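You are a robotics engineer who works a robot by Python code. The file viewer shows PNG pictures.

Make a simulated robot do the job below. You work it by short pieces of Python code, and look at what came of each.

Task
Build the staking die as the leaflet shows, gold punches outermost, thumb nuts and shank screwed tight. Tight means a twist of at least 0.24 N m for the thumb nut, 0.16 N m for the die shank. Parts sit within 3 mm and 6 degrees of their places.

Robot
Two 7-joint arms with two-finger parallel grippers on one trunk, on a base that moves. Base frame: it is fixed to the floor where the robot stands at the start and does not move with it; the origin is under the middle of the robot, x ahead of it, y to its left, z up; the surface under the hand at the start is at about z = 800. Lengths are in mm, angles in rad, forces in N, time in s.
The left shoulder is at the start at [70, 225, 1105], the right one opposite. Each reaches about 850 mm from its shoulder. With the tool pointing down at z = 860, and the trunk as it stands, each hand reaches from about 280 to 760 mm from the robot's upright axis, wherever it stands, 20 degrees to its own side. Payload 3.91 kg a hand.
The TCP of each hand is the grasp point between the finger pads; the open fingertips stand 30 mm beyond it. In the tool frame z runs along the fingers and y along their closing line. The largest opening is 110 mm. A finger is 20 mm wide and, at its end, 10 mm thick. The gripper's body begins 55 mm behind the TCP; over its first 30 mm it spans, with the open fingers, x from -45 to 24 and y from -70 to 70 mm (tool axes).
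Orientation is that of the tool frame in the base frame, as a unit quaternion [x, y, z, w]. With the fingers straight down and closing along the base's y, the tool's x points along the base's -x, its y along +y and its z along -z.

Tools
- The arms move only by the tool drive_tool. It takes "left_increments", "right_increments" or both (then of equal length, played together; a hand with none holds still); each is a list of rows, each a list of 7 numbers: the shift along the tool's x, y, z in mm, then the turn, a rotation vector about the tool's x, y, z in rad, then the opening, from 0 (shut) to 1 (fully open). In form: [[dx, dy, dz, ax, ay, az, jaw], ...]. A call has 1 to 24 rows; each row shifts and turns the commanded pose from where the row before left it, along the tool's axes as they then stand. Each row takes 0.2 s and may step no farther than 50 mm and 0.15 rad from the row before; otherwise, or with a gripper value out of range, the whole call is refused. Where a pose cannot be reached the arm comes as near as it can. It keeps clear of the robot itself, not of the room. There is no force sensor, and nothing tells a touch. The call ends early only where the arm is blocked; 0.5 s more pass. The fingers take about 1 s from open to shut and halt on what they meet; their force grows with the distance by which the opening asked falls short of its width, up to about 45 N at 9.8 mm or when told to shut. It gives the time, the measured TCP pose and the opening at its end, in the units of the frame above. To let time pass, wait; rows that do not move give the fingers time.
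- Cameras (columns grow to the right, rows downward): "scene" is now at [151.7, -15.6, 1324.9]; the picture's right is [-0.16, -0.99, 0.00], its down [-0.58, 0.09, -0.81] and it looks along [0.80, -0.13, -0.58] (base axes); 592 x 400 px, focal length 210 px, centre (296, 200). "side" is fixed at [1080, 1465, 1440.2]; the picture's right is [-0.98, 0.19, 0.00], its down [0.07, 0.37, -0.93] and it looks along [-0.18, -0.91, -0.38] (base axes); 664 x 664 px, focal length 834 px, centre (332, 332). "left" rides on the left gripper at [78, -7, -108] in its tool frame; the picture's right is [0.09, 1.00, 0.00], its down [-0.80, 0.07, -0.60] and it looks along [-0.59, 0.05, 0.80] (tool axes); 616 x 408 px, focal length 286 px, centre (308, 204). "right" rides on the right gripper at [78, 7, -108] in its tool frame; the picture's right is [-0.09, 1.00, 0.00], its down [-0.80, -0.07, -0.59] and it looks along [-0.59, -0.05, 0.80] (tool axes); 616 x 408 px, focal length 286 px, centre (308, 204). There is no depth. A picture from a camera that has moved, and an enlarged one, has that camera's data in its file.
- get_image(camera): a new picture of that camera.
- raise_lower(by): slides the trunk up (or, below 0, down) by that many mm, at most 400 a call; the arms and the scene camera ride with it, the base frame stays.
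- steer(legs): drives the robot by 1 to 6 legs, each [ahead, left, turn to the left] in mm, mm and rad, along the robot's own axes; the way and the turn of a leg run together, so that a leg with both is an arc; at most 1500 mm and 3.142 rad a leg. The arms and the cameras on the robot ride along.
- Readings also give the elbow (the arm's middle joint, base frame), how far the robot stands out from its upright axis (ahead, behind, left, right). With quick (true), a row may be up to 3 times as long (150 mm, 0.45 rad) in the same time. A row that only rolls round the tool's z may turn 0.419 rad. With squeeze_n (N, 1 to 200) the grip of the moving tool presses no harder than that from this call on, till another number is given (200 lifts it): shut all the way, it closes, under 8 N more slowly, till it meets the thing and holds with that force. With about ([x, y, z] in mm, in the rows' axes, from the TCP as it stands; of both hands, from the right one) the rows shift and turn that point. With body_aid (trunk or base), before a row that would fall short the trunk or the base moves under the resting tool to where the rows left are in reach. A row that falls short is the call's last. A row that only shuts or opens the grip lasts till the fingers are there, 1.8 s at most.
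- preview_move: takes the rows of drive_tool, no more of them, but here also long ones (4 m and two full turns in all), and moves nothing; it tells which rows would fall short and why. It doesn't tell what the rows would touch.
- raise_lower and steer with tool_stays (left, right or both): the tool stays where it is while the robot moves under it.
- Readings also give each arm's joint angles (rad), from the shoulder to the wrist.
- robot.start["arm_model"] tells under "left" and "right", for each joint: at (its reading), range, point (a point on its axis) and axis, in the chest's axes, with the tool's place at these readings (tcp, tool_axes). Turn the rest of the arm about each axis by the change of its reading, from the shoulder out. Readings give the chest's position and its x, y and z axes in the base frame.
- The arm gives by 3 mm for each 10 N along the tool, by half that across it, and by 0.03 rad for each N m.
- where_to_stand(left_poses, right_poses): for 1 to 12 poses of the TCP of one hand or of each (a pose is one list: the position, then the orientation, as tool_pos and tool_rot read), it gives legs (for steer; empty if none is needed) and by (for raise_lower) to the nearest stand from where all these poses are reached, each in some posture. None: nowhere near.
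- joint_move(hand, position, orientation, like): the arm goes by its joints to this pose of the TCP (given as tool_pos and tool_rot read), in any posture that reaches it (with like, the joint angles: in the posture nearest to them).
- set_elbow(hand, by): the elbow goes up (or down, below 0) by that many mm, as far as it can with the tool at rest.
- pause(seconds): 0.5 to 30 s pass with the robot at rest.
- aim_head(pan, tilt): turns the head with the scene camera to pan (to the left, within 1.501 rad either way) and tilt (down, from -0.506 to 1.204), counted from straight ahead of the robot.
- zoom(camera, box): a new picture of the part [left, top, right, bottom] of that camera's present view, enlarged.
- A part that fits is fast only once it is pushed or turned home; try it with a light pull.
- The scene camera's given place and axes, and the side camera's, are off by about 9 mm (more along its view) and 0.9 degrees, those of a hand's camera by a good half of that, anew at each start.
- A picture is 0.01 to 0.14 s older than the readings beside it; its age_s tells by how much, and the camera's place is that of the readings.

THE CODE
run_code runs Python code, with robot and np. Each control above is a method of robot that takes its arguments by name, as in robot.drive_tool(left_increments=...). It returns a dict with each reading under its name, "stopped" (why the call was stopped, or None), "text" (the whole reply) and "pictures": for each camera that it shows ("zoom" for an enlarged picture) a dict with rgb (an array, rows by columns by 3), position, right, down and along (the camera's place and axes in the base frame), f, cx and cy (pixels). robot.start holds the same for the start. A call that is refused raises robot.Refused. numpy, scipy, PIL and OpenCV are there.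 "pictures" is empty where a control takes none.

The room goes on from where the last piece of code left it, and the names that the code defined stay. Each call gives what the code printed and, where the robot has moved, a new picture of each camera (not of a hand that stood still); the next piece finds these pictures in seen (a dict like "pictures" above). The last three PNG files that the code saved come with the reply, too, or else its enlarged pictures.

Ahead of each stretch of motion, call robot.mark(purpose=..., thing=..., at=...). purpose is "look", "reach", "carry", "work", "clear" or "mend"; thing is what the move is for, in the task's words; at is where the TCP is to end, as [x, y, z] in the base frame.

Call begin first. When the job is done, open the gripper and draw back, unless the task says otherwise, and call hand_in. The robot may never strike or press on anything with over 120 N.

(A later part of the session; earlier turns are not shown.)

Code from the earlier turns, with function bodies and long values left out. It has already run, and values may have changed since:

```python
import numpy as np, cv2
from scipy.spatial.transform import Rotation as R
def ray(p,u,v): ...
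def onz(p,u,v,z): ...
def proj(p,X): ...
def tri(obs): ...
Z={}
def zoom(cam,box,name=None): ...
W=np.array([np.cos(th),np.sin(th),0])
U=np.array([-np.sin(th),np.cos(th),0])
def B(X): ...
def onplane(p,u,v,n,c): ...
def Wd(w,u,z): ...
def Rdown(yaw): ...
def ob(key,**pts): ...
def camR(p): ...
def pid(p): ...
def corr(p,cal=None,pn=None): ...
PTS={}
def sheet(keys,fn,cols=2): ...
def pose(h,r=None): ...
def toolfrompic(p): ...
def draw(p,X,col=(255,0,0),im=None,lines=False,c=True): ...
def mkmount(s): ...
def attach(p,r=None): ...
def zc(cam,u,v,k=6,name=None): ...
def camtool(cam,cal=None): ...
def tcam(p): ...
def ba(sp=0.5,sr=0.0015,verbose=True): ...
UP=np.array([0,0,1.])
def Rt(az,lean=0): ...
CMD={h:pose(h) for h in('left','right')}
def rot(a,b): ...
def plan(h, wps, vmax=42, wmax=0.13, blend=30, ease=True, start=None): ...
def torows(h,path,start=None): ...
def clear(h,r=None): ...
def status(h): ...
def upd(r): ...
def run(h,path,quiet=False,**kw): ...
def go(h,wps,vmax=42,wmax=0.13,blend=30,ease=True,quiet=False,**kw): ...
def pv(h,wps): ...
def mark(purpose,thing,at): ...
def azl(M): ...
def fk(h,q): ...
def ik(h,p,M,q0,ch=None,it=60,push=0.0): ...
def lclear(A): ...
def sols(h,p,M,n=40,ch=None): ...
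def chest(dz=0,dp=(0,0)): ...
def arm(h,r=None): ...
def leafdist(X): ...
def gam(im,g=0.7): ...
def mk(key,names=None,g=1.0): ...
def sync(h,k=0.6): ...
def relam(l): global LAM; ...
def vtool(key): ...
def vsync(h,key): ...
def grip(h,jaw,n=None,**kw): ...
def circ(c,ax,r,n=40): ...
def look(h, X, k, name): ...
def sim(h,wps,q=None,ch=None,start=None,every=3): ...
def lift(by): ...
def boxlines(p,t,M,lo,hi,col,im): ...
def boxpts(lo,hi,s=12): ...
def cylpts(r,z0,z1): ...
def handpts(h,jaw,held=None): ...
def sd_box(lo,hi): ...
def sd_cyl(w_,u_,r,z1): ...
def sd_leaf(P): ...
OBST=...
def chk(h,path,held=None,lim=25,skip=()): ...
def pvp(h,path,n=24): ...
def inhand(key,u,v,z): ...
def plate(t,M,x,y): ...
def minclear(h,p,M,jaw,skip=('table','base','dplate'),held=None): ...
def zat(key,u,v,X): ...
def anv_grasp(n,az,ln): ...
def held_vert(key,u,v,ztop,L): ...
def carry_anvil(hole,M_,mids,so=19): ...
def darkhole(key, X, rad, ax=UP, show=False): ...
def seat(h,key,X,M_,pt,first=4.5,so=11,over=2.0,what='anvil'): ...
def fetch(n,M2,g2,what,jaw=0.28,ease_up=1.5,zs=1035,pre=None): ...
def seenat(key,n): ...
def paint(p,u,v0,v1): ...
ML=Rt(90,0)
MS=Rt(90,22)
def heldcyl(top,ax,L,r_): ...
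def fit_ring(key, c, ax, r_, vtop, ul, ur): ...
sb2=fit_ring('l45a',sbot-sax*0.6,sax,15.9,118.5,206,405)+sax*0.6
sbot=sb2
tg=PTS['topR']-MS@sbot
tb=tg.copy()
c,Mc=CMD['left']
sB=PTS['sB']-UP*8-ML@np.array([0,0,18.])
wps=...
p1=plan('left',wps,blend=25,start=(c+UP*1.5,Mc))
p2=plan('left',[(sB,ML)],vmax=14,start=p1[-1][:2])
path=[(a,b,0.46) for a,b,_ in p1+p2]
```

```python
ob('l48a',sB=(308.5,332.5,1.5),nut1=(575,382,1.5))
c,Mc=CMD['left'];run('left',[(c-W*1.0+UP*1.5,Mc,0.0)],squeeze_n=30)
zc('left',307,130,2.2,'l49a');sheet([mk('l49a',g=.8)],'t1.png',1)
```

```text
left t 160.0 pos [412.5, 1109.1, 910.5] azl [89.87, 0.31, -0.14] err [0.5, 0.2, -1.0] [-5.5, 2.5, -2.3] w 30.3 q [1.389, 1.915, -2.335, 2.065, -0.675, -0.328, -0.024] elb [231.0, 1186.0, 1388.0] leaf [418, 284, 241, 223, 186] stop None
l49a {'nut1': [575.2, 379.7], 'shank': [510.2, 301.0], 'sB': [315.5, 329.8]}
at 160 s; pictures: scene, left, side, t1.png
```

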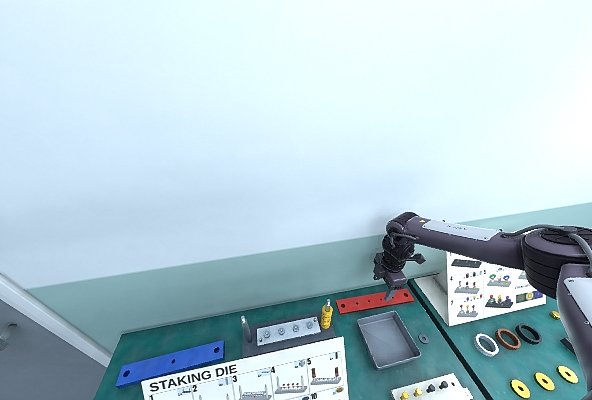

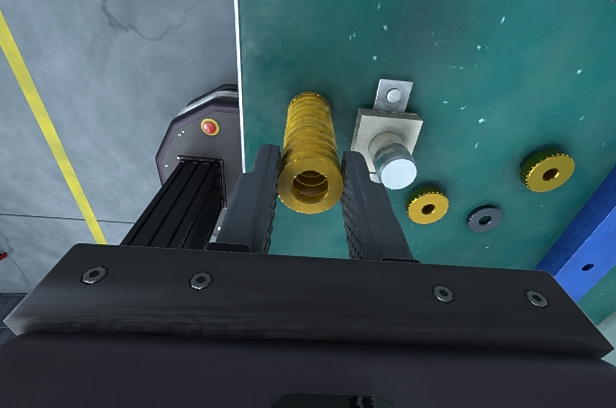

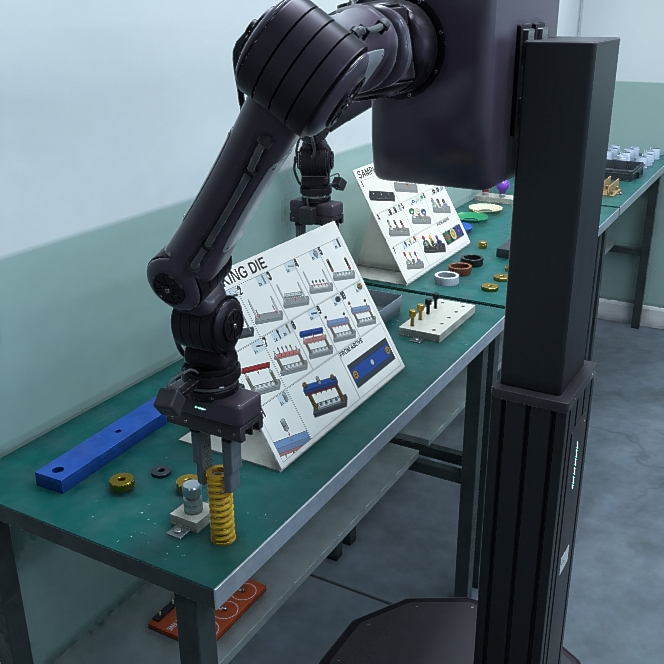

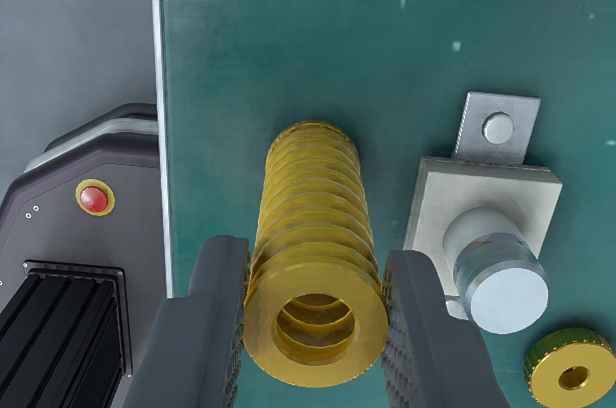

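```python
OBST.pop('sprB')
ob('l49a',shank=(509,300),nut1=(573,378))
ba(verbose=('shank','nut1'))
stop_,sax,sbot=held_vert('l49a',314.5,328.5,900.0,99.7)
sbot=fit_ring('l49a',sbot-sax*0.6,sax,15.9,120,266,360)+sax*0.6
hs=heldcyl(stop_,sax,100,16);sync('left',0.5)
t0,M0=CMD['left'];tg=PTS['topL']-ML@sbot
p1=plan('left',[(t0+UP*15,M0)],vmax=15,ease=False)
p2=plan('left',[(t0+UP*95,ML),(Wd(640,1050,1050),ML),(Wd(714,900,1100),ML),(tg+UP*20+U*25,ML),(tg+UP*8,ML)],blend=25,start=p1[-1][:2])
path=p1+p2;chk('left',path,hs)
if pvp('left',path):
    mark('carry','spring',tg-UP*155);run('left',path)
    p=look('left',PTS['topL']-UP*10,4,'l50a');zc('scene',243,310,6,'s50');zc('left',307,130,2.2,'l50b')
    im=mk('l50a',g=.8);q=tcam(p);im=draw(q,circ(sbot,sax,16),im=im,lines=True,c=False);im=draw(p,circ(PTS['topL']-UP*25,UP,8),(0,255,0),im=im,lines=True)
    t,M=vtool('l50a');im2=draw(Z['s50'],circ(t+M@sbot,UP,16),lines=True);im2=draw(Z['s50'],circ(PTS['topL']-UP*25,UP,8),(0,255,0),im=im2,lines=True)
    sheet([im,im2,mk('l50b',g=.8)],'t1.png');print('bottom',B(t+M@sbot),B(PTS['topL']))
```

```text
cost 70.3 n 281
left [-1.33, 1.06, 8.91] [2.3, 2.0, 0.2] sd [0.3, 0.27, 0.43] [1.2, 1.1, 1.1]
right [-0.57, -1.87, 9.01] [3.8, 5.5, -6.0] sd [0.2, 0.24, 0.3] [1.0, 0.8, 0.8]
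scene [-0.68, 3.13, 12.33] [-2.1, 8.7, 17.8] sd [1.74, 1.55, 1.4] [2.3, 2.3, 1.9]
side [-4.27, 0.92, -5.31] [7.9, 9.7, 10.2] sd [1.82, 2.01, 1.51] [1.3, 1.1, 1.3]
nut1 [522.56, 1039.33, 815.25] [0.35, 0.44, 0.47]
shank [470.88, 1093.97, 854.27] [0.39, 0.45, 0.55]
in hand [-0.77 -0.14 10.49] [0.01 0.   1.  ]
ring shift [-0.35  0.19]
near: {'held-table': (14.5, 0), 'held-postL': (11.1, 17)} rows 18
every row is in reach
left t 164.8 pos [715.2, 755.0, 1094.4] azl [89.87, -0.15, -0.06] err [-0.6, 0.6, -0.3] [2.6, 1.0, -2.3] w 30.1 q [1.815, 0.436, -1.977, 1.735, -1.239, 0.166, 1.293] elb [590.0, 1004.0, 1448.0] leaf [372, 316, 255, 209, 135] stop None
l50a {'holeL': [252.8, 164.3], 'topL': [308.4, 224.1], 'dowL': [250.9, 192.1], 'a2': [276.8, 384.0], 'a1': [288.3, 248.4], 'eFL': [377.9, 153.1], 'eNL': [214.7, 137.4], 'dowL2': [250.2, 186.6]}
l50b {'holeR': [301.7, 388.8], 'holeL': [284.3, 131.8], 'topL': [314.8, 164.5], 'cFL': [400.4, 30.6], 'cNL': [230.7, 13.0], 'dowL': [283.3, 147.0], 'a3': [291.9, 316.5], 'a2': [297.5, 252.2], 'a1': [303.8, 177.9], 'eFL': [352.9, 125.6], 'eNL': [263.4, 117.0], 'dowL2': [282.9, 143.9], 'a4': [287.0, 372.8]}
bottom [714.99 755.09 983.97] [715.78 753.86 976.53]
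at 165 s; pictures: scene, left, side, t1.png
```

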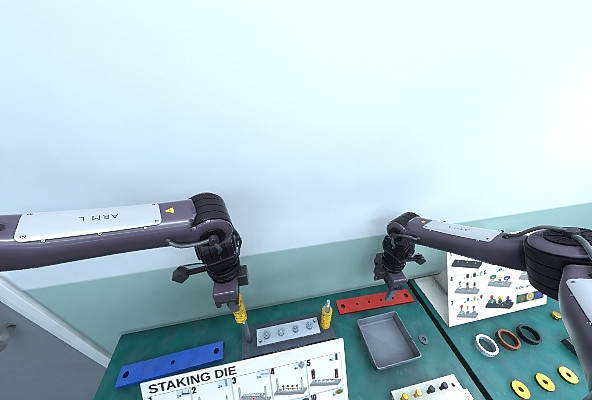

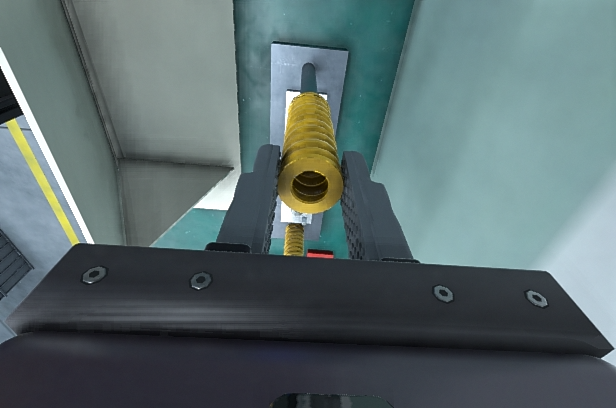

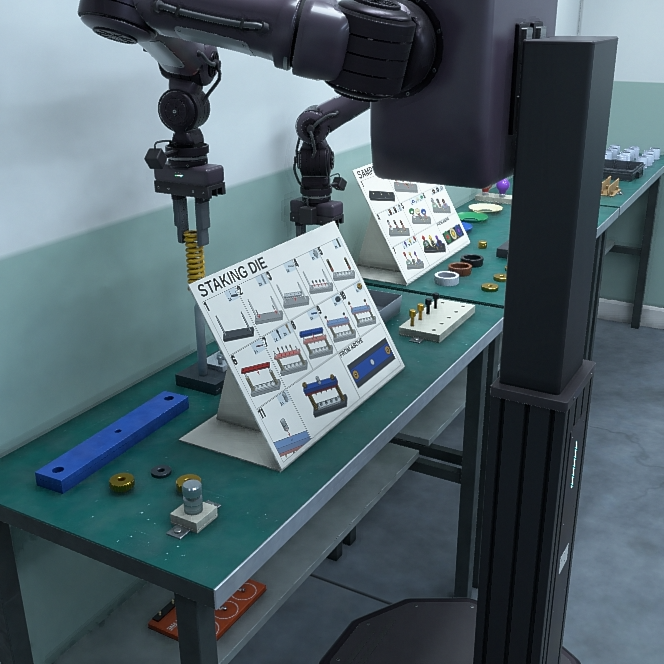

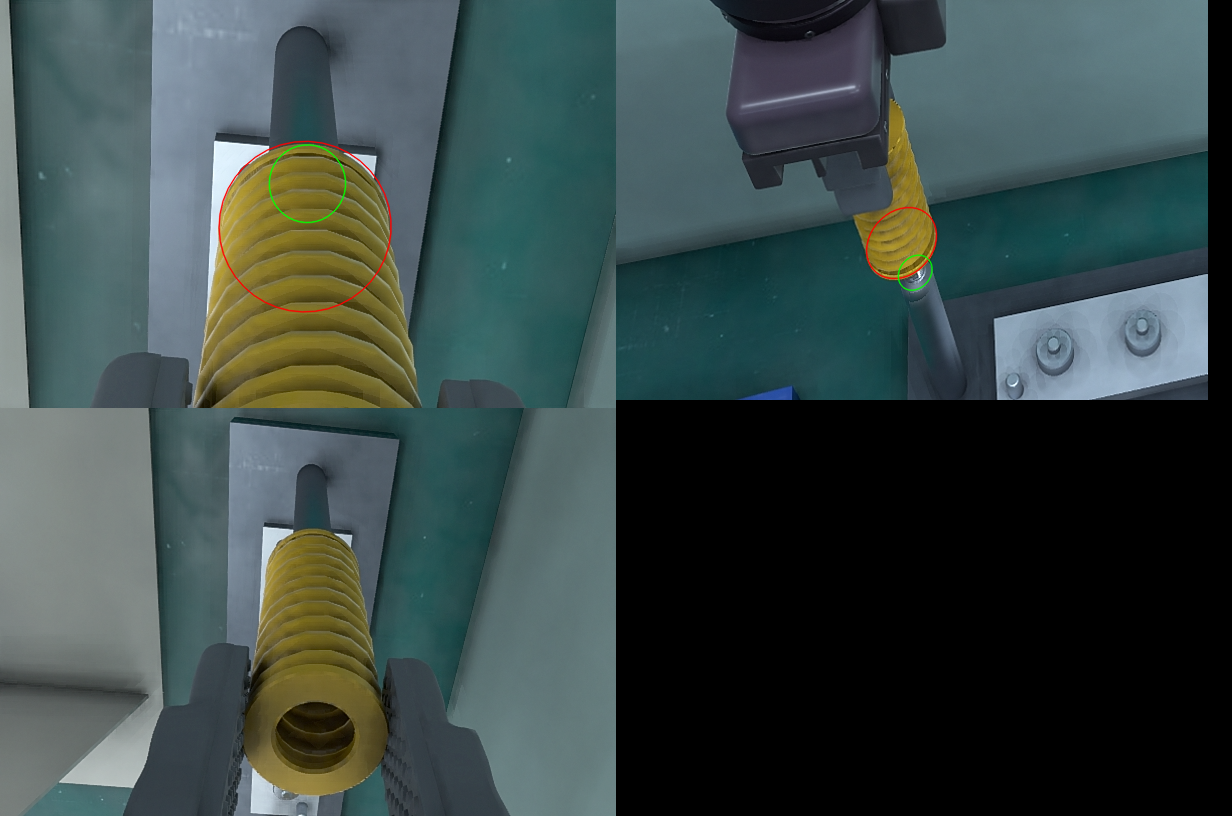

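```python
ob('l50a',eFL=(377,155.5),eNL=(214.5,140.5));ob('l50b',cFL=(399,31),cNL=(230.5,14))
ba(verbose=False);vsync('left','l50a')
tg=PTS['topL']-ML@sbot;tb=tg-UP*(976.6-821.4)
go('left',[(tg+UP*3,ML),(tg-UP*12,ML),(tg-UP*40,ML)],vmax=10,blend=3)
e=B(pose('left')[0]-CMD['left'][0])
if e[2]<4:
    sync('left',0.6);go('left',[(tb+UP*22,ML)],vmax=24,squeeze_n=14)
    sync('left',0.6);go('left',[(tb-UP*1.5,ML)],vmax=9)
    print('above seat',(pose('left')[0]-tb)[2])
zc('left',307,130,1.8,'l51b');zc('side',205,350,6,'d51');sheet([mk('l51b',g=.8)],'t1.png',1);sheet([mk('d51',g=.8)],'t2.png',1)
```

```text
cost 71.3 n 285
vsync [-0.76  1.18 -0.59] [ 3.12 -0.67 -2.71]
left t 166.5 pos [716.2, 755.1, 1046.9] azl [90.23, 0.27, -0.25] err [0.4, 0.7, 0.2] [-4.6, 4.3, 4.0] w 30.1 q [1.738, 0.41, -2.032, 1.679, -1.161, 0.113, 1.278] elb [596.0, 992.0, 1421.0] leaf [352, 275, 216, 176, 133] stop None
left t 167.8 pos [715.6, 754.6, 951.1] azl [89.97, -0.15, -0.06] err [-0.1, 0.2, -2.4] [2.6, 1.0, -0.5] w 30.4 q [1.546, 0.328, -2.121, 1.513, -1.014, 0.003, 1.208] elb [605.0, 973.0, 1370.0] leaf [306, 200, 151, 132, 131] stop None
left t 168.8 pos [716.2, 754.4, 932.9] azl [89.97, -0.1, 0.05] err [0.5, -0.0, 2.9] [1.8, -0.8, -0.5] w 30.4 q [1.503, 0.312, -2.133, 1.463, -0.984, -0.009, 1.182] elb [605.0, 969.0, 1356.0] leaf [293, 187, 144, 132, 132] stop None
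above seat 1.3699180158979516
l51b {'holeL': [273.3, 246.0], 'cFL': [428.1, 124.4], 'k2': [236.3, 14.9], 'cNL': [197.3, 101.9], 'dowL': [270.5, 275.6], 'a2': [291.3, 380.6], 'a1': [298.4, 302.4], 'eFL': [362.1, 243.8], 'eNL': [244.9, 233.9], 'dowL2': [270.1, 271.4]}
d51 {'holeL': [427.4, 447.4], 'cFL': [152.0, 479.9], 'k2': [307.1, 638.0], 'blueFR': [87.7, 580.1], 'cNL': [396.6, 542.2], 'blueR': [115.6, 623.4], 'dowL': [423.9, 368.7], 'a3': [614.9, 276.2], 'a2': [527.1, 327.5], 'a1': [434.8, 381.6], 'eFL': [303.9, 403.0], 'eNL': [438.7, 435.9], 'dowL2': [423.1, 375.4]}
at 169 s; pictures: scene, left, side, t1.png, t2.png
```

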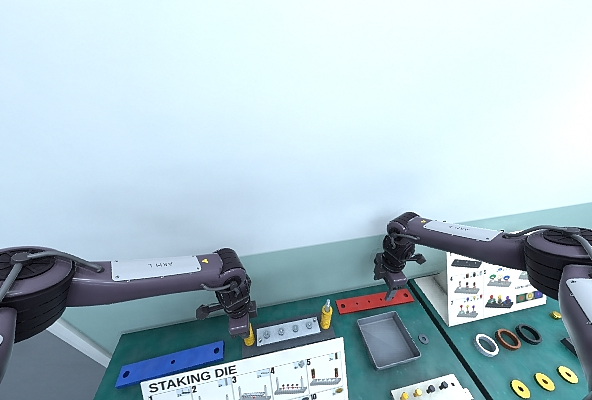

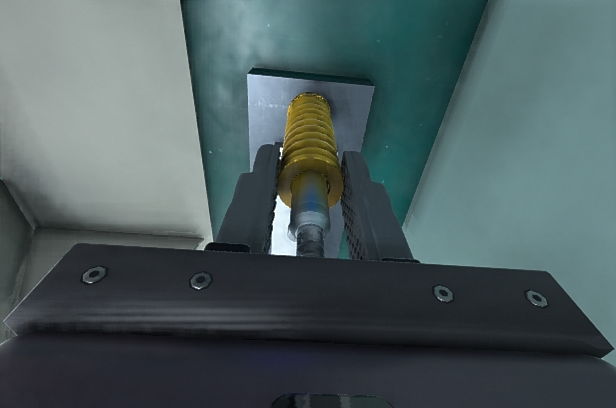

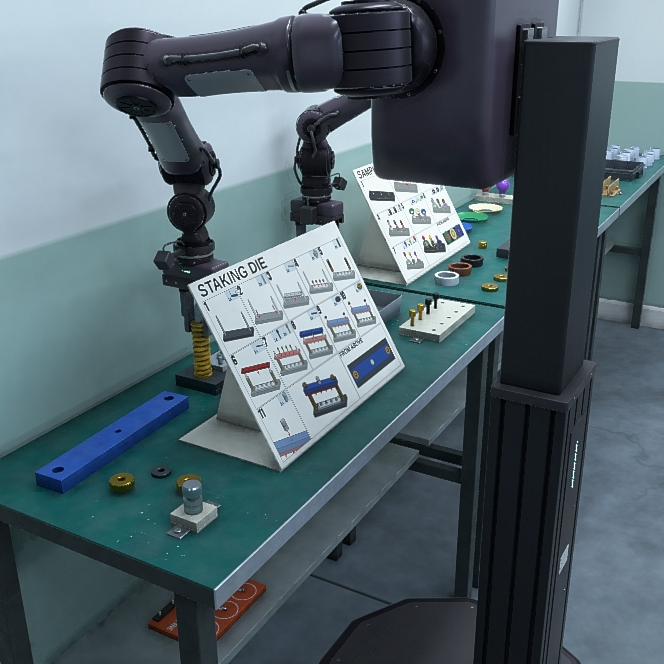

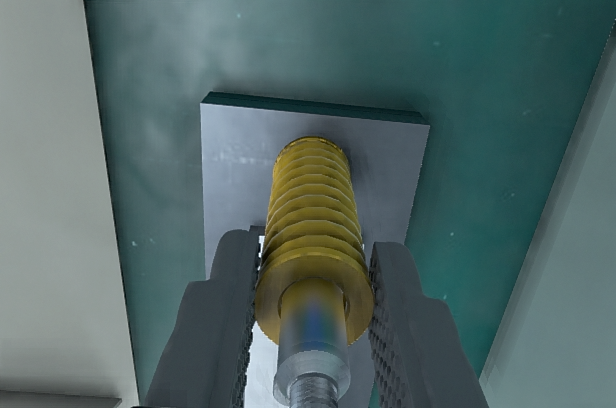

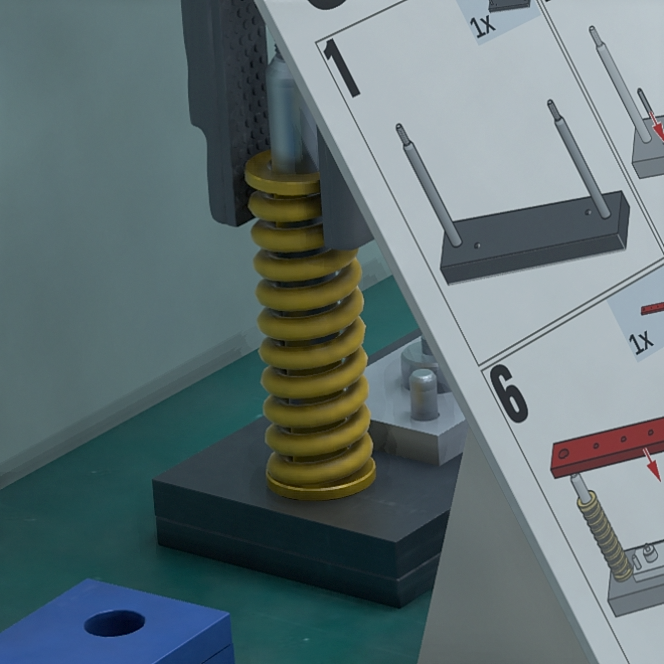

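```python
c,Mc=CMD['left'];OBST['sprL']=sd_cyl(715.8,753.9,16,921.5)
bl=B(PTS['blueL']-PTS['blueR']);blaz=np.degrees(np.arctan2(bl[1],bl[0]));MB=Rt(blaz,0)
gb=(PTS['blueL']+PTS['blueR'])/2;gb[2]=800.3+3+29.7;print(B(gb),blaz)
wps=[(c+UP*60,ML,0.46),(c+UP*98+U*8,ML,0.46),(Wd(712,860,1020),ML,0.55),(gb+UP*100,MB,0.64)]
path=plan('left',wps,blend=18,start=(c+UP*1.5,Mc));path=[(a,b,max(j,0.46)) for a,b,j in path];chk('left',path)
if pvp('left',path):
    mark('clear','spring',c+UP*100);run('left',[(c+UP*1.5,Mc,0.46)],quiet=True)
    mark('reach','blue plate',gb);run('left',path)
status('right')
for n in ('red2','red3','red4','redL'):
    look('right',PTS[n],6,'r52'+n);ob('r52'+n,**{n:darkhole('r52'+n,PTS[n],9 if n=='redL' else 4.5)})
ba(verbose=('red1','red2','red3','red4','redL','redR'))
sheet([mk('r52red2'),mk('r52redL')],'t1.png')
```

```text
[702.66 986.01 833.  ] 92.20719926457818
near: {'fing-postL': (17.1, 1), 'fing-sprL': (9.4, 0)} rows 10
every row is in reach
left t 173.5 pos [704.4, 985.7, 933.2] azl [92.28, -0.06, 0.41] err [1.7, -0.3, 0.2] [1.3, -7.1, 1.3] w 70.5 q [1.508, 0.929, -2.138, 1.592, -0.946, -0.058, 0.71] elb [509.0, 1125.0, 1367.0] leaf [353, 184, 137, 125, 125] stop None
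right t 173.5 pos [754.7, 282.6, 934.6] azl [-91.88, -0.01, 0.26] err [2.3, 0.3, -1.9] [-0.1, 4.5, 1.3] w 68.7 q [1.386, 0.866, -1.944, 1.201, -1.047, 0.066, 0.394] elb [511.0, 228.0, 1344.0] leaf [389, 313, 294, 288, 288] stop None
hole r52red2 [309.6 200.6] -> [308.5 202.7] dia 8.41 score 6.7
hole r52red3 [310.  203.7] -> [307.5 204.1] dia 8.37 score 7.0
hole r52red4 [309.9 199.5] -> [307.5 199.6] dia 8.33 score 7.3
hole r52redL [310.4 204.3] -> [308.2 204.1] dia 16.46 score 6.5
cost 71.7 n 289
left [-1.34, 1.09, 8.9] [2.5, 2.0, 0.2] sd [0.29, 0.27, 0.43] [1.2, 1.1, 1.0]
right [-0.57, -1.86, 9.0] [3.9, 5.6, -6.0] sd [0.2, 0.24, 0.29] [1.0, 0.8, 0.8]
scene [-0.72, 3.16, 12.4] [-2.1, 8.7, 17.7] sd [1.74, 1.54, 1.4] [2.3, 2.2, 1.9]
side [-4.26, 1.0, -5.22] [7.9, 9.7, 10.2] sd [1.81, 2.0, 1.5] [1.3, 1.1, 1.3]
redL [766.81, 410.23, 811.92] [0.27, 0.28, 0.41]
red4 [764.93, 354.24, 811.97] [0.28, 0.27, 0.4]
red3 [763.37, 306.36, 811.88] [0.33, 0.27, 0.44]
red2 [761.81, 258.42, 811.88] [0.34, 0.3, 0.58]
redR [758.23, 154.21, 812.2] [0.64, 0.48, 0.88]
red1 [760.19, 210.44, 811.9] [0.66, 0.4, 0.81]
r52red2 {'red2': [308.3, 202.5]}
r52redL {'redL': [308.3, 204.2], 'redFL': [180.0, 294.3], 'redNL': [454.5, 263.0]}
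at 174 s; pictures: scene, left, side, t1.png
```

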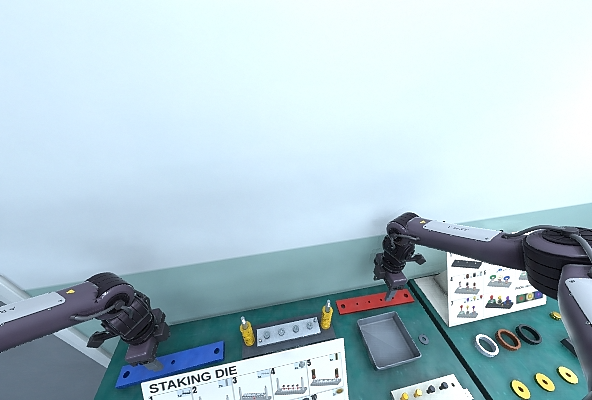

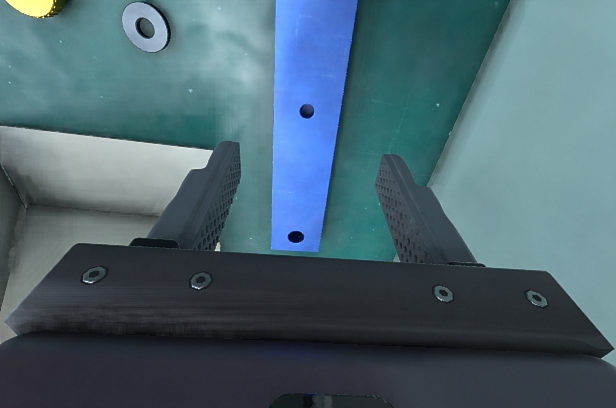

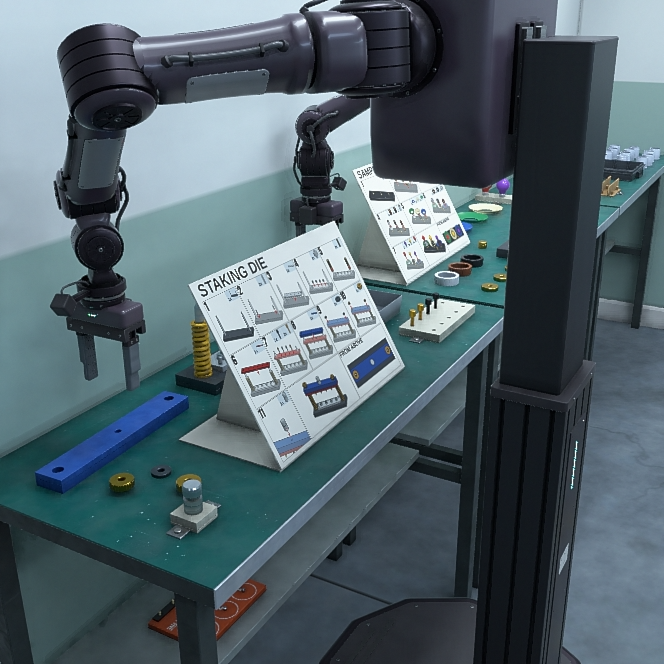

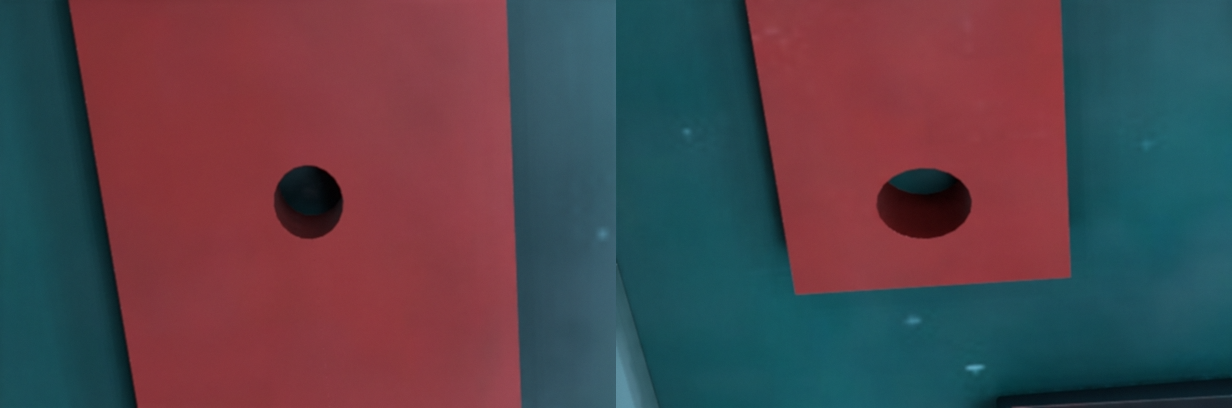

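```python
vsync('right','r52red3')
rc=(PTS['red2']+PTS['red3'])/2;ra=B(PTS['redL']-PTS['red1']);raz=np.degrees(np.arctan2(ra[1],ra[0]))-180;print(B(rc),raz)
Mr=Rt(raz,0);gr=rc.copy();gr[2]=800.3+2.0+29.7
p1=plan('right',[(gr+UP*50,Mr,0.58),(gr+UP*20,Mr,0.58)],vmax=28,blend=12);p2=plan('right',[(gr,Mr,0.58)],vmax=11,start=p1[-1][:2])
path=[(a,b,0.58) for a,b,_ in p1+p2];chk('right',path)
mark('reach','red plate',gr);run('right',path)
zc('right',305,165,2.5,'r53a');sheet([mk('r53a',g=.8)],'t1.png',1);print(B(Z['r53a']['tl'][0]-gr))
```

```text
vsync [ 2.59  0.52 -1.91] [0.45 6.08 1.94]
[762.59 282.39 811.88] -91.89927849341629
near: {'body-wall': (13.7, 2), 'wrist-wall': (11.4, 2), 'fing-wall': (24.2, 2), 'fing-tray': (10.4, 6), 'fing-table': (1.0, 6)} rows 7
right t 175.4 pos [763.7, 281.7, 831.2] azl [-92.03, 0.05, 0.11] err [1.1, -0.7, -0.8] [0.9, 1.8, -2.2] w 64.0 q [1.145, 0.628, -1.96, 0.791, -0.862, 0.162, 0.314] elb [531.0, 282.0, 1278.0] leaf [318, 262, 282, 295, 308] stop None
r53a {'red3': [326.6, 343.2], 'red2': [307.0, 135.0]}
[ 0.59 -0.92 -0.63]
at 175 s; pictures: scene, right, side, t1.png
```

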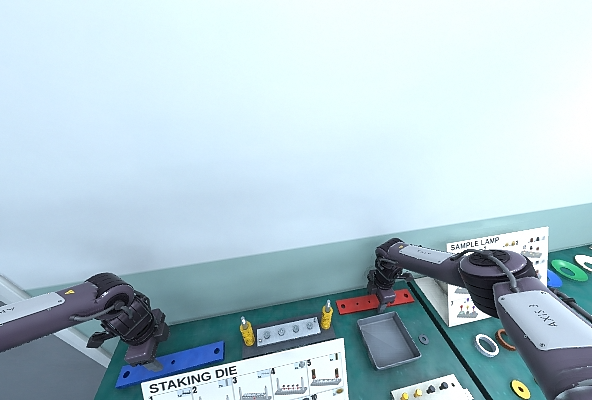

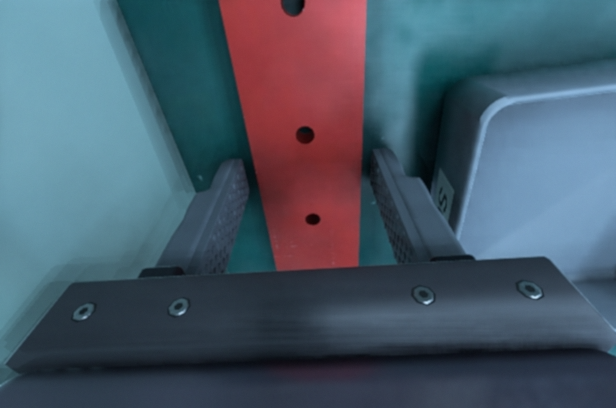

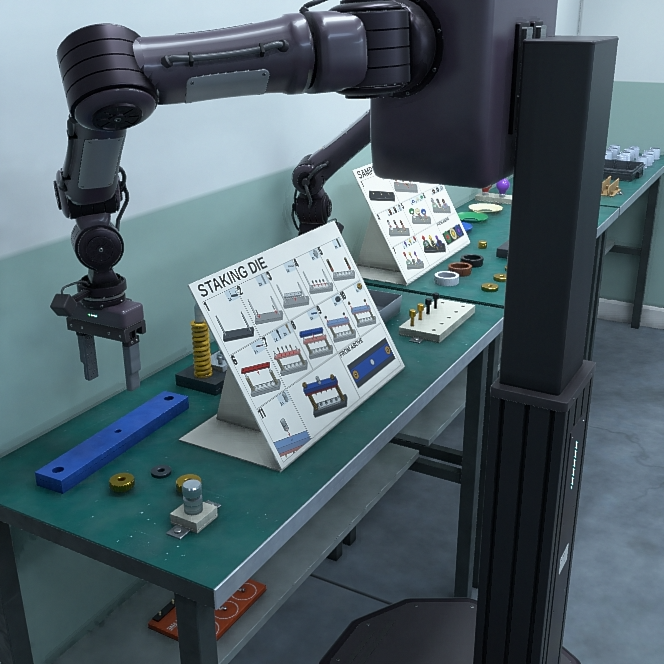

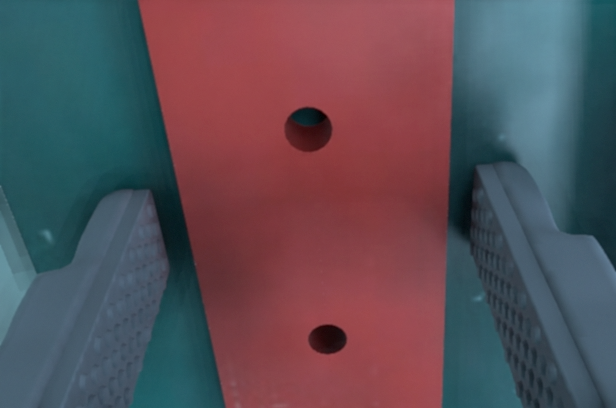

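```python
c,Mc=CMD['right'];run('right',[(c-W*0.7+U*0.3+UP*0.3,Mc,0.0)],squeeze_n=200)
zc('right',305,175,3.3,'r54a');zc('right',300,60,3.3,'r54b')
uv2=darkhole('r54a',PTS['red2'],4.2);uv3=darkhole('r54a',PTS['red3'],4.2)
h2=inhand('r54a',*uv2,811.9);h3=inhand('r54a',*uv3,811.9);print(h2,h3,np.linalg.norm(h2-h3))
sheet([mk('r54a',g=.8),mk('r54b',g=.8)],'t1.png')
```

```text
right t 177.2 pos [763.2, 281.9, 831.7] azl [-91.88, -0.24, -0.27] err [1.3, -0.8, -0.6] [-4.4, -4.6, 0.4] w 49.5 q [1.147, 0.639, -1.955, 0.812, -0.857, 0.15, 0.316] elb [532.0, 278.0, 1277.0] leaf [321, 263, 282, 294, 307] stop None
hole r54a [308.6  78.1] -> [301.9  66.7] dia 8.43 score 6.5
hole r54a [334.3 354.6] -> [328.4 345.2] dia 8.37 score 7.1
[25.    0.1  19.43] [-22.58   0.09  19.29] 47.579794407245004
r54a {'red3': [334.3, 354.6], 'red2': [308.6, 78.1]}
r54b {'red1': [285.0, 13.7]}
at 177 s; pictures: scene, right, side, t1.png
```

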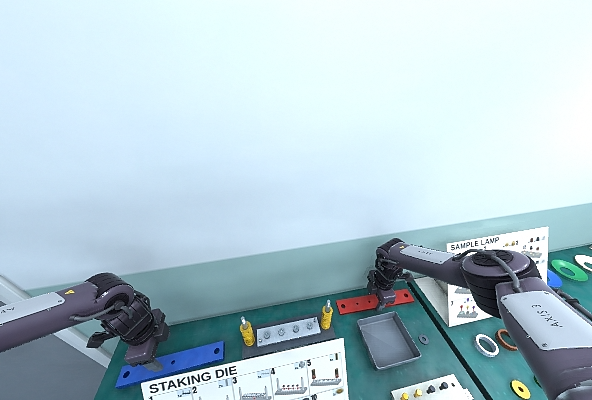

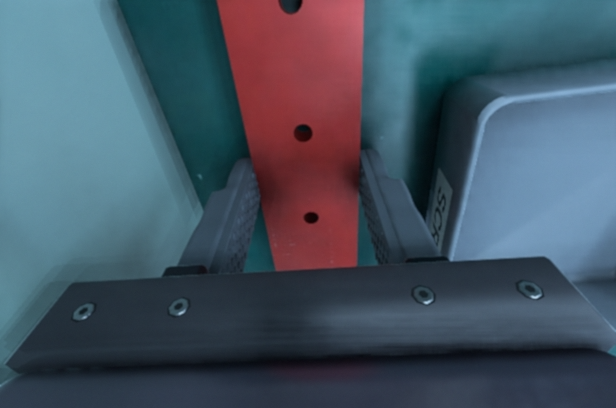

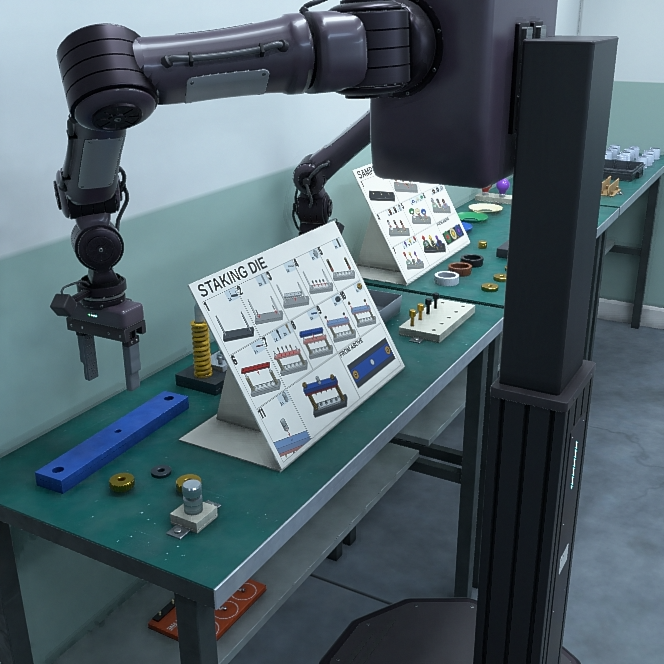

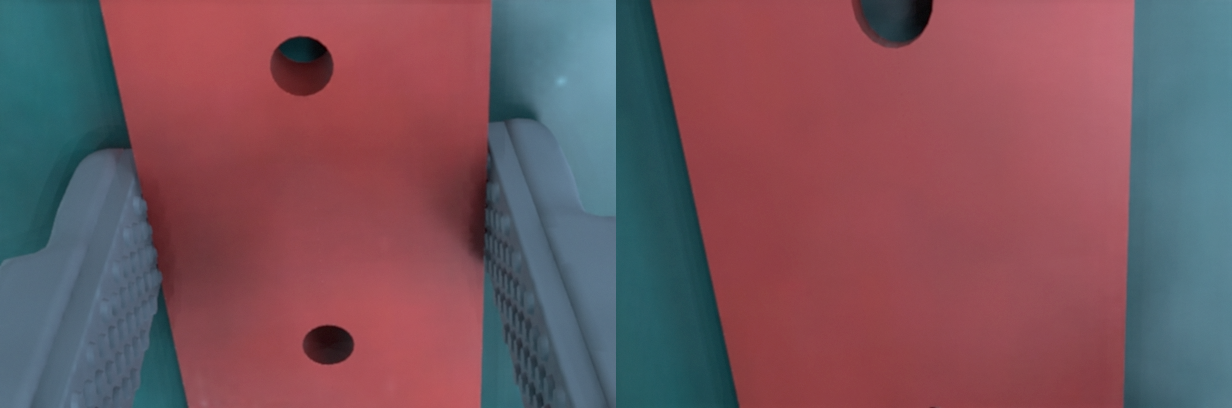

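```python
def byscale(key,uva,uvb,D):
    q=tcam(Z[key]);o,a=ray(q,*uva);_,b=ray(q,*uvb);a/=a[2];b/=b[2];s=D/np.linalg.norm(a-b);return o+a*s,o+b*s
h2,h3=byscale('r54a',uv2,uv3,47.95);Pc=(h2+h3)/2;Pc[2]=(Pc[2]+19.4)/2;print(h2,h3,Pc)
held=boxpts((-148,-25,20),(148,25,32))
pc=(PTS['topL']+PTS['topR'])/2;ba_=B(PTS['topL']-PTS['topR']);baz=np.degrees(np.arctan2(ba_[1],ba_[0]));Mb=Rt(baz-180,0);print(B(pc),baz)
rbot=Pc+np.array([0,0,11.6]);tg=pc-Mb@rbot
t0,M0=CMD['right']
p1=plan('right',[(t0+UP*14,M0)],vmax=14,ease=False)
p2=plan('right',[(t0+UP*70-W*12,M0),(Wd(728,295,1020),Mb),(Wd(716,400,1038),Mb),(tg+UP*22-U*25,Mb),(tg+UP*6,Mb)],blend=20,start=p1[-1][:2],vmax=38)
path=p1+p2;chk('right',path,held)
if pvp('right',path):
    mark('carry','red plate',tg-UP*55);run('right',path)
    zc('right',305,175,3.3,'r55a');zc('scene',248,308,6,'s55a');zc('scene',325,298,6,'s55b');zc('side',215,285,6,'d55')
    sheet([mk('r55a',g=.8),mk('s55a'),mk('s55b')],'t1.png');sheet([mk('d55')],'t2.png',1)
```

```text
[24.73  0.07 20.08] [-23.22   0.05  20.08] [ 0.76  0.06 19.74]
[715.16 625.86 976.63] 89.72728169491727
near: {'body-wall': (14.4, 0), 'wrist-wall': (12.1, 0), 'fing-table': (15.3, 0), 'held-table': (13.3, 0), 'held-postR': (6.0, 15), 'held-postL': (6.0, 15)} rows 16
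every row is in reach
right t 181.6 pos [715.4, 625.8, 1012.9] azl [-90.03, 0.06, -0.15] err [0.2, -0.8, -1.1] [1.0, -2.6, 4.3] w 49.5 q [1.569, 0.274, -1.932, 1.527, -1.206, 0.007, 1.241] elb [603.0, 379.0, 1382.0] leaf [342, 249, 189, 153, 131] stop None
r55a {'holeL': [374.8, 193.3], 'cFL': [234.0, 330.5], 'k2': [427.2, 340.1], 'cNL': [463.2, 316.8], 'dowL': [377.4, 228.9], 'a2': [322.0, 9.5], 'a1': [333.2, 152.0], 'eFL': [269.3, 238.3], 'eNL': [411.3, 229.1], 'dowL2': [378.3, 228.6]}
s55a {'topL': [265.4, 260.7], 'cFL': [266.4, 319.8], 'blueFR': [150.4, 397.0], 'dowL': [370.8, 390.6], 'a3': [585.1, 330.6], 'a2': [499.9, 348.6], 'a1': [412.5, 367.3], 'eFL': [351.2, 330.9], 'dowL2': [369.3, 393.0]}
s55b {'holeR': [234.1, 350.8], 'topR': [320.3, 219.7], 'cFR': [313.4, 276.4], 'redL': [406.3, 251.8], 'red4': [492.1, 237.3], 'redFL': [362.9, 218.2], 'red3': [564.2, 225.1], 'a3': [119.9, 391.0], 'a4': [203.5, 373.2], 'redNL': [391.2, 299.2]}
d55 {'holeR': [644.3, 619.8], 'cFR': [660.8, 548.7], 'topL': [227.6, 375.4], 'redFL': [652.3, 518.9], 'a4': [638.1, 619.7]}
at 182 s; pictures: scene, right, side, t1.png, t2.png
```

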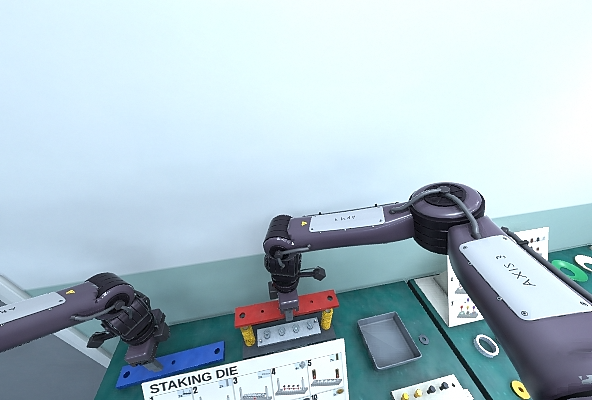

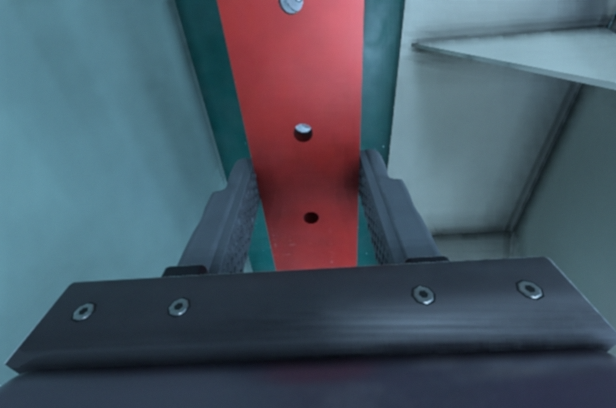

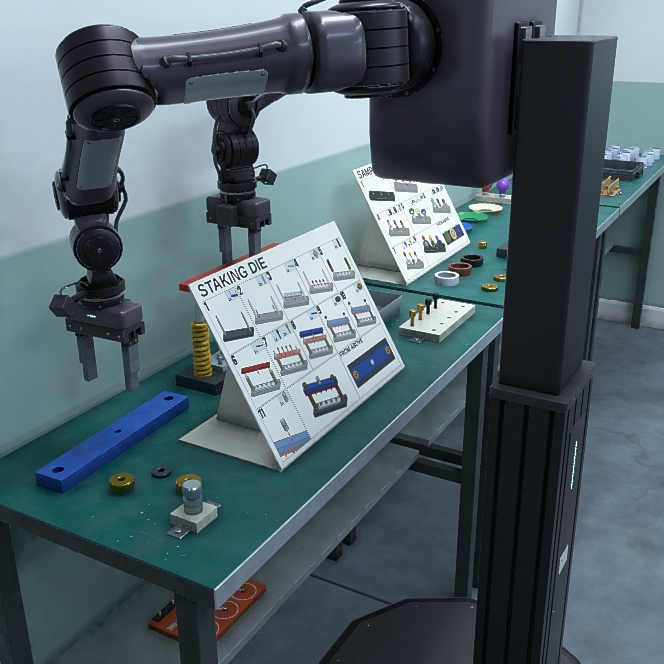

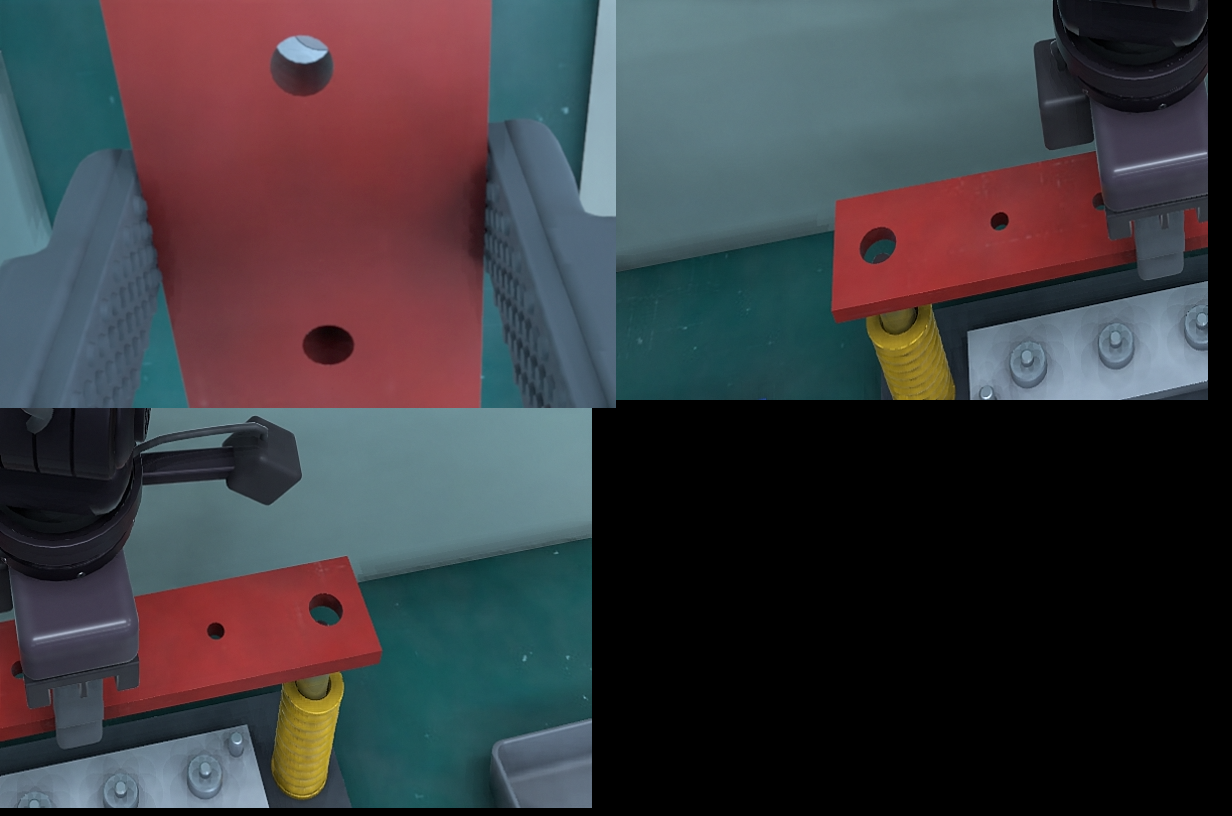

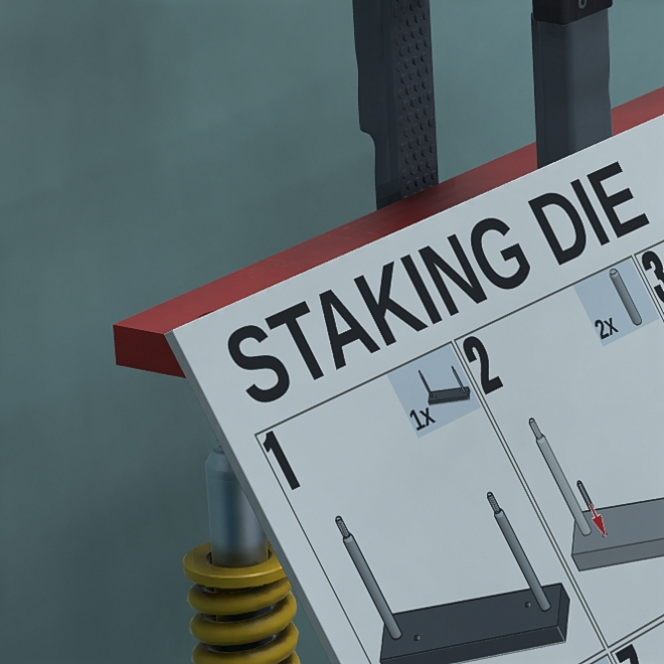

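```python
ob('s55a',dowL2=(371,393),eFL=(353,330))
ob('s55b',dowR2=(236,329.5),eFR=(248,316.5))
ob('s41',dowR2=(444.5,141),eFR=(455,129.5),topR=(514,47),topL=(80.5,131),dowL2=(168,243),eFL=(153,191.5),eNL=(156,275.5),cNL=(80,336),cNR=(550,231.5))
ob('l47b',eFR=(410,47),dowR2=(377,31))
ba(verbose=('dowR2','eFR'))
t,M=vtool('r55a');zt=(t+M@Pc)[2]
for x in (-128,128): print('hand',B(t+M@(Pc+np.array([x,0,0]))))
print('scene',B(onz(corr(Z['s55a']),262,245.5,zt)),B(onz(corr(Z['s55b']),325.5,201.5,zt)))
print('posts',B(PTS['topL']),B(PTS['topR']))
X=t+M@(Pc+np.array([-148,-25,0]));print('corner',proj(corr(Z['d55']),X))
```

```text
cost 73.3 n 304
left [-1.34, 1.09, 8.92] [2.6, 2.0, 0.2] sd [0.29, 0.27, 0.43] [1.1, 1.1, 1.0]
right [-0.57, -1.85, 9.0] [3.9, 5.6, -6.0] sd [0.2, 0.24, 0.29] [1.0, 0.8, 0.8]
scene [-0.59, 3.29, 12.02] [-1.8, 8.5, 17.8] sd [1.66, 1.46, 1.3] [2.2, 2.1, 1.7]
side [-4.22, 1.01, -5.23] [8.0, 9.7, 10.2] sd [1.81, 1.99, 1.5] [1.3, 1.1, 1.3]
dowR2 [727.43, 532.42, 846.48] [0.48, 1.02, 2.06]
eFR [740.75, 520.41, 830.16] [0.5, 1.21, 2.28]
hand [714.93 752.51 993.59]
hand [714.75 496.51 993.64]
scene [714.32 753.43 993.61] [714.2  497.19 993.61]
posts [715.77 753.84 976.55] [714.56 497.91 976.75]
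corner [114.16 323.72]
at 182 s; pictures: none, as the robot has not moved
```

```python
vsync('right','r55a')
t,M=CMD['right'];Mb2=R.from_rotvec(UP*np.radians(-0.22)).as_matrix()@M
tg=t+W*0.3+U*1.1;zoff=(t+M@rbot)[2]-t[2];tg[2]=976.6-zoff   # plate bottom at the post tops
go('right',[(tg+UP*2,Mb2),(tg-UP*20,Mb2)],vmax=7,blend=2)
zc('scene',248,310,6,'s56a');zc('scene',325,300,6,'s56b');sheet([big('s56a',[160,150,400,330],3),big('s56b',[200,110,440,290],3)],'t1.png')
```

```text
vsync [-0.37 -1.35 -0.62] [-0.21 -2.11  4.04]
right t 183.1 pos [713.9, 625.4, 988.4] azl [-90.03, 0.06, -0.15] err [-1.2, -1.0, 0.5] [1.2, -0.5, 4.1] w 49.5 q [1.518, 0.26, -1.955, 1.485, -1.166, -0.023, 1.218] elb [600.0, 386.0, 1368.0] leaf [327, 227, 170, 140, 129] stop None
Traceback (most recent call last):
  File "code99", line 6, in <module>
    zc('scene',248,310,6,'s56a');zc('scene',325,300,6,'s56b');sheet([big('s56a',[160,150,400,330],3),big('s56b',[200,110,440,290],3)],'t1.png')
                                                                     ^^^
NameError: name 'big' is not defined
at 183 s; pictures: scene, right, side, 336_zoom.png, 337_zoom.png
```

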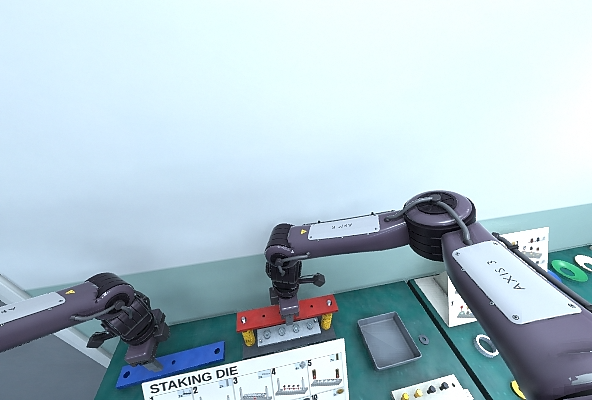

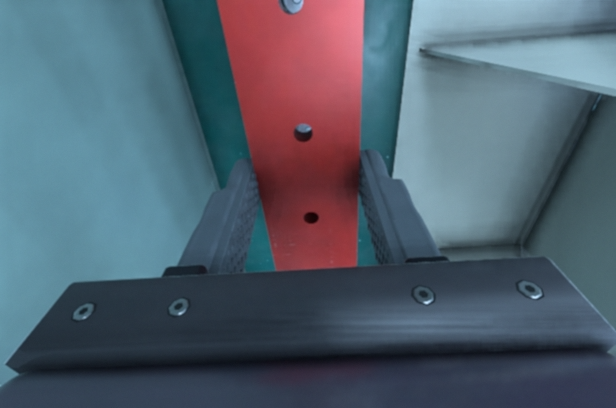

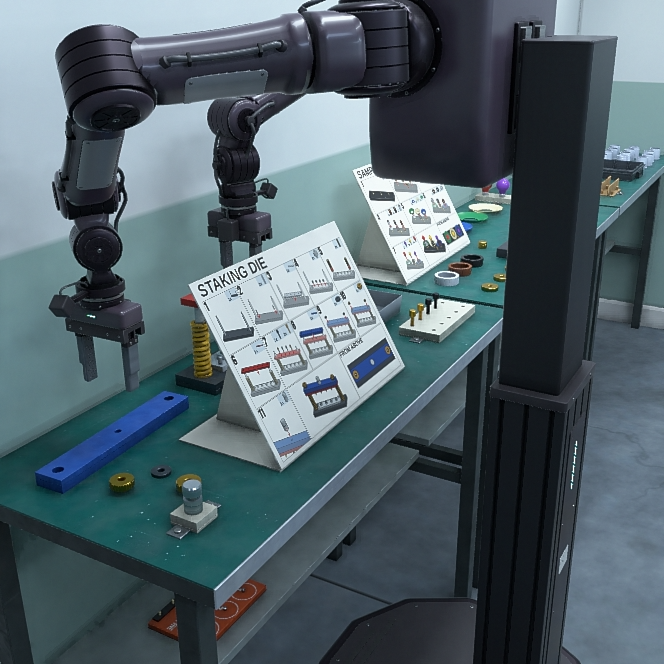

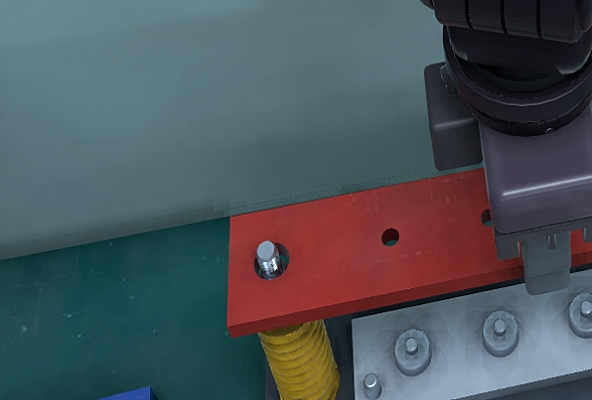

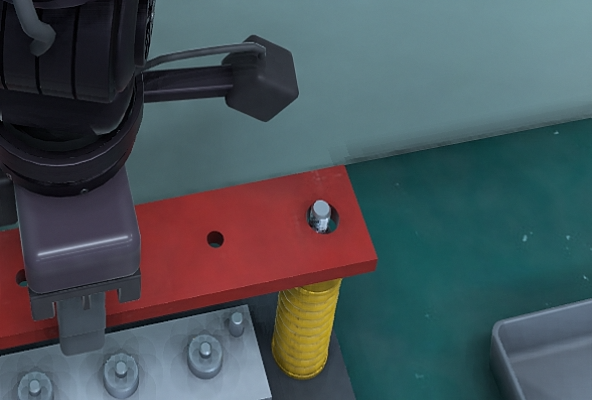

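```python
big=lambda key,box,k=4: cv2.resize(np.array(Z[key]['rgb'])[box[1]:box[3],box[0]:box[2]],None,fx=k,fy=k,interpolation=cv2.INTER_CUBIC)
def offs(key,hole,post,zh): return B(onz(corr(Z[key]),*post,976.6)-onz(corr(Z[key]),*hole,zh))[:2]
oL=offs('s56a',(271,260.5),(266,249.5),968.7);oR=offs('s56b',(323,217),(321,208),968.7);print(oL,oR)
d=0.5*((oL+oR)/2+np.array([1.2,1.0]))*0.8;yaw=-(oL[0]-oR[0])/256*0.6;print(d,yaw)
Mb3=R.from_rotvec(UP*yaw).as_matrix()@Mb2;tg2=tg+W*d[0]+U*d[1]
go('right',[(tg2-UP*21,Mb3),(tg2-UP*36,Mb3)],vmax=4,blend=1)
zc('scene',285,320,4.5,'s57');zc('right',305,175,3.3,'r57a');sheet([mk('s57',['cNL','cNR','topL','topR']),mk('r57a',[])],'t1.png')
```

```text
[1.63 1.14] [0.71 1.52]
[0.95 0.93] -0.0021591401181919097
right t 184.5 pos [714.7, 627.4, 972.8] azl [-90.54, 0.0, 0.0] err [-1.4, 0.1, 0.9] [0.2, 2.1, -2.7] w 49.5 q [1.487, 0.236, -1.981, 1.438, -1.133, -0.03, 1.206] elb [598.0, 390.0, 1357.0] leaf [320, 217, 162, 137, 131] stop None
s57 {'topR': [493.1, 118.1], 'topL': [108.5, 193.2], 'cNL': [107.4, 374.1], 'cNR': [524.9, 280.3]}
r57a {}
at 185 s; pictures: scene, right, side, t1.png
```

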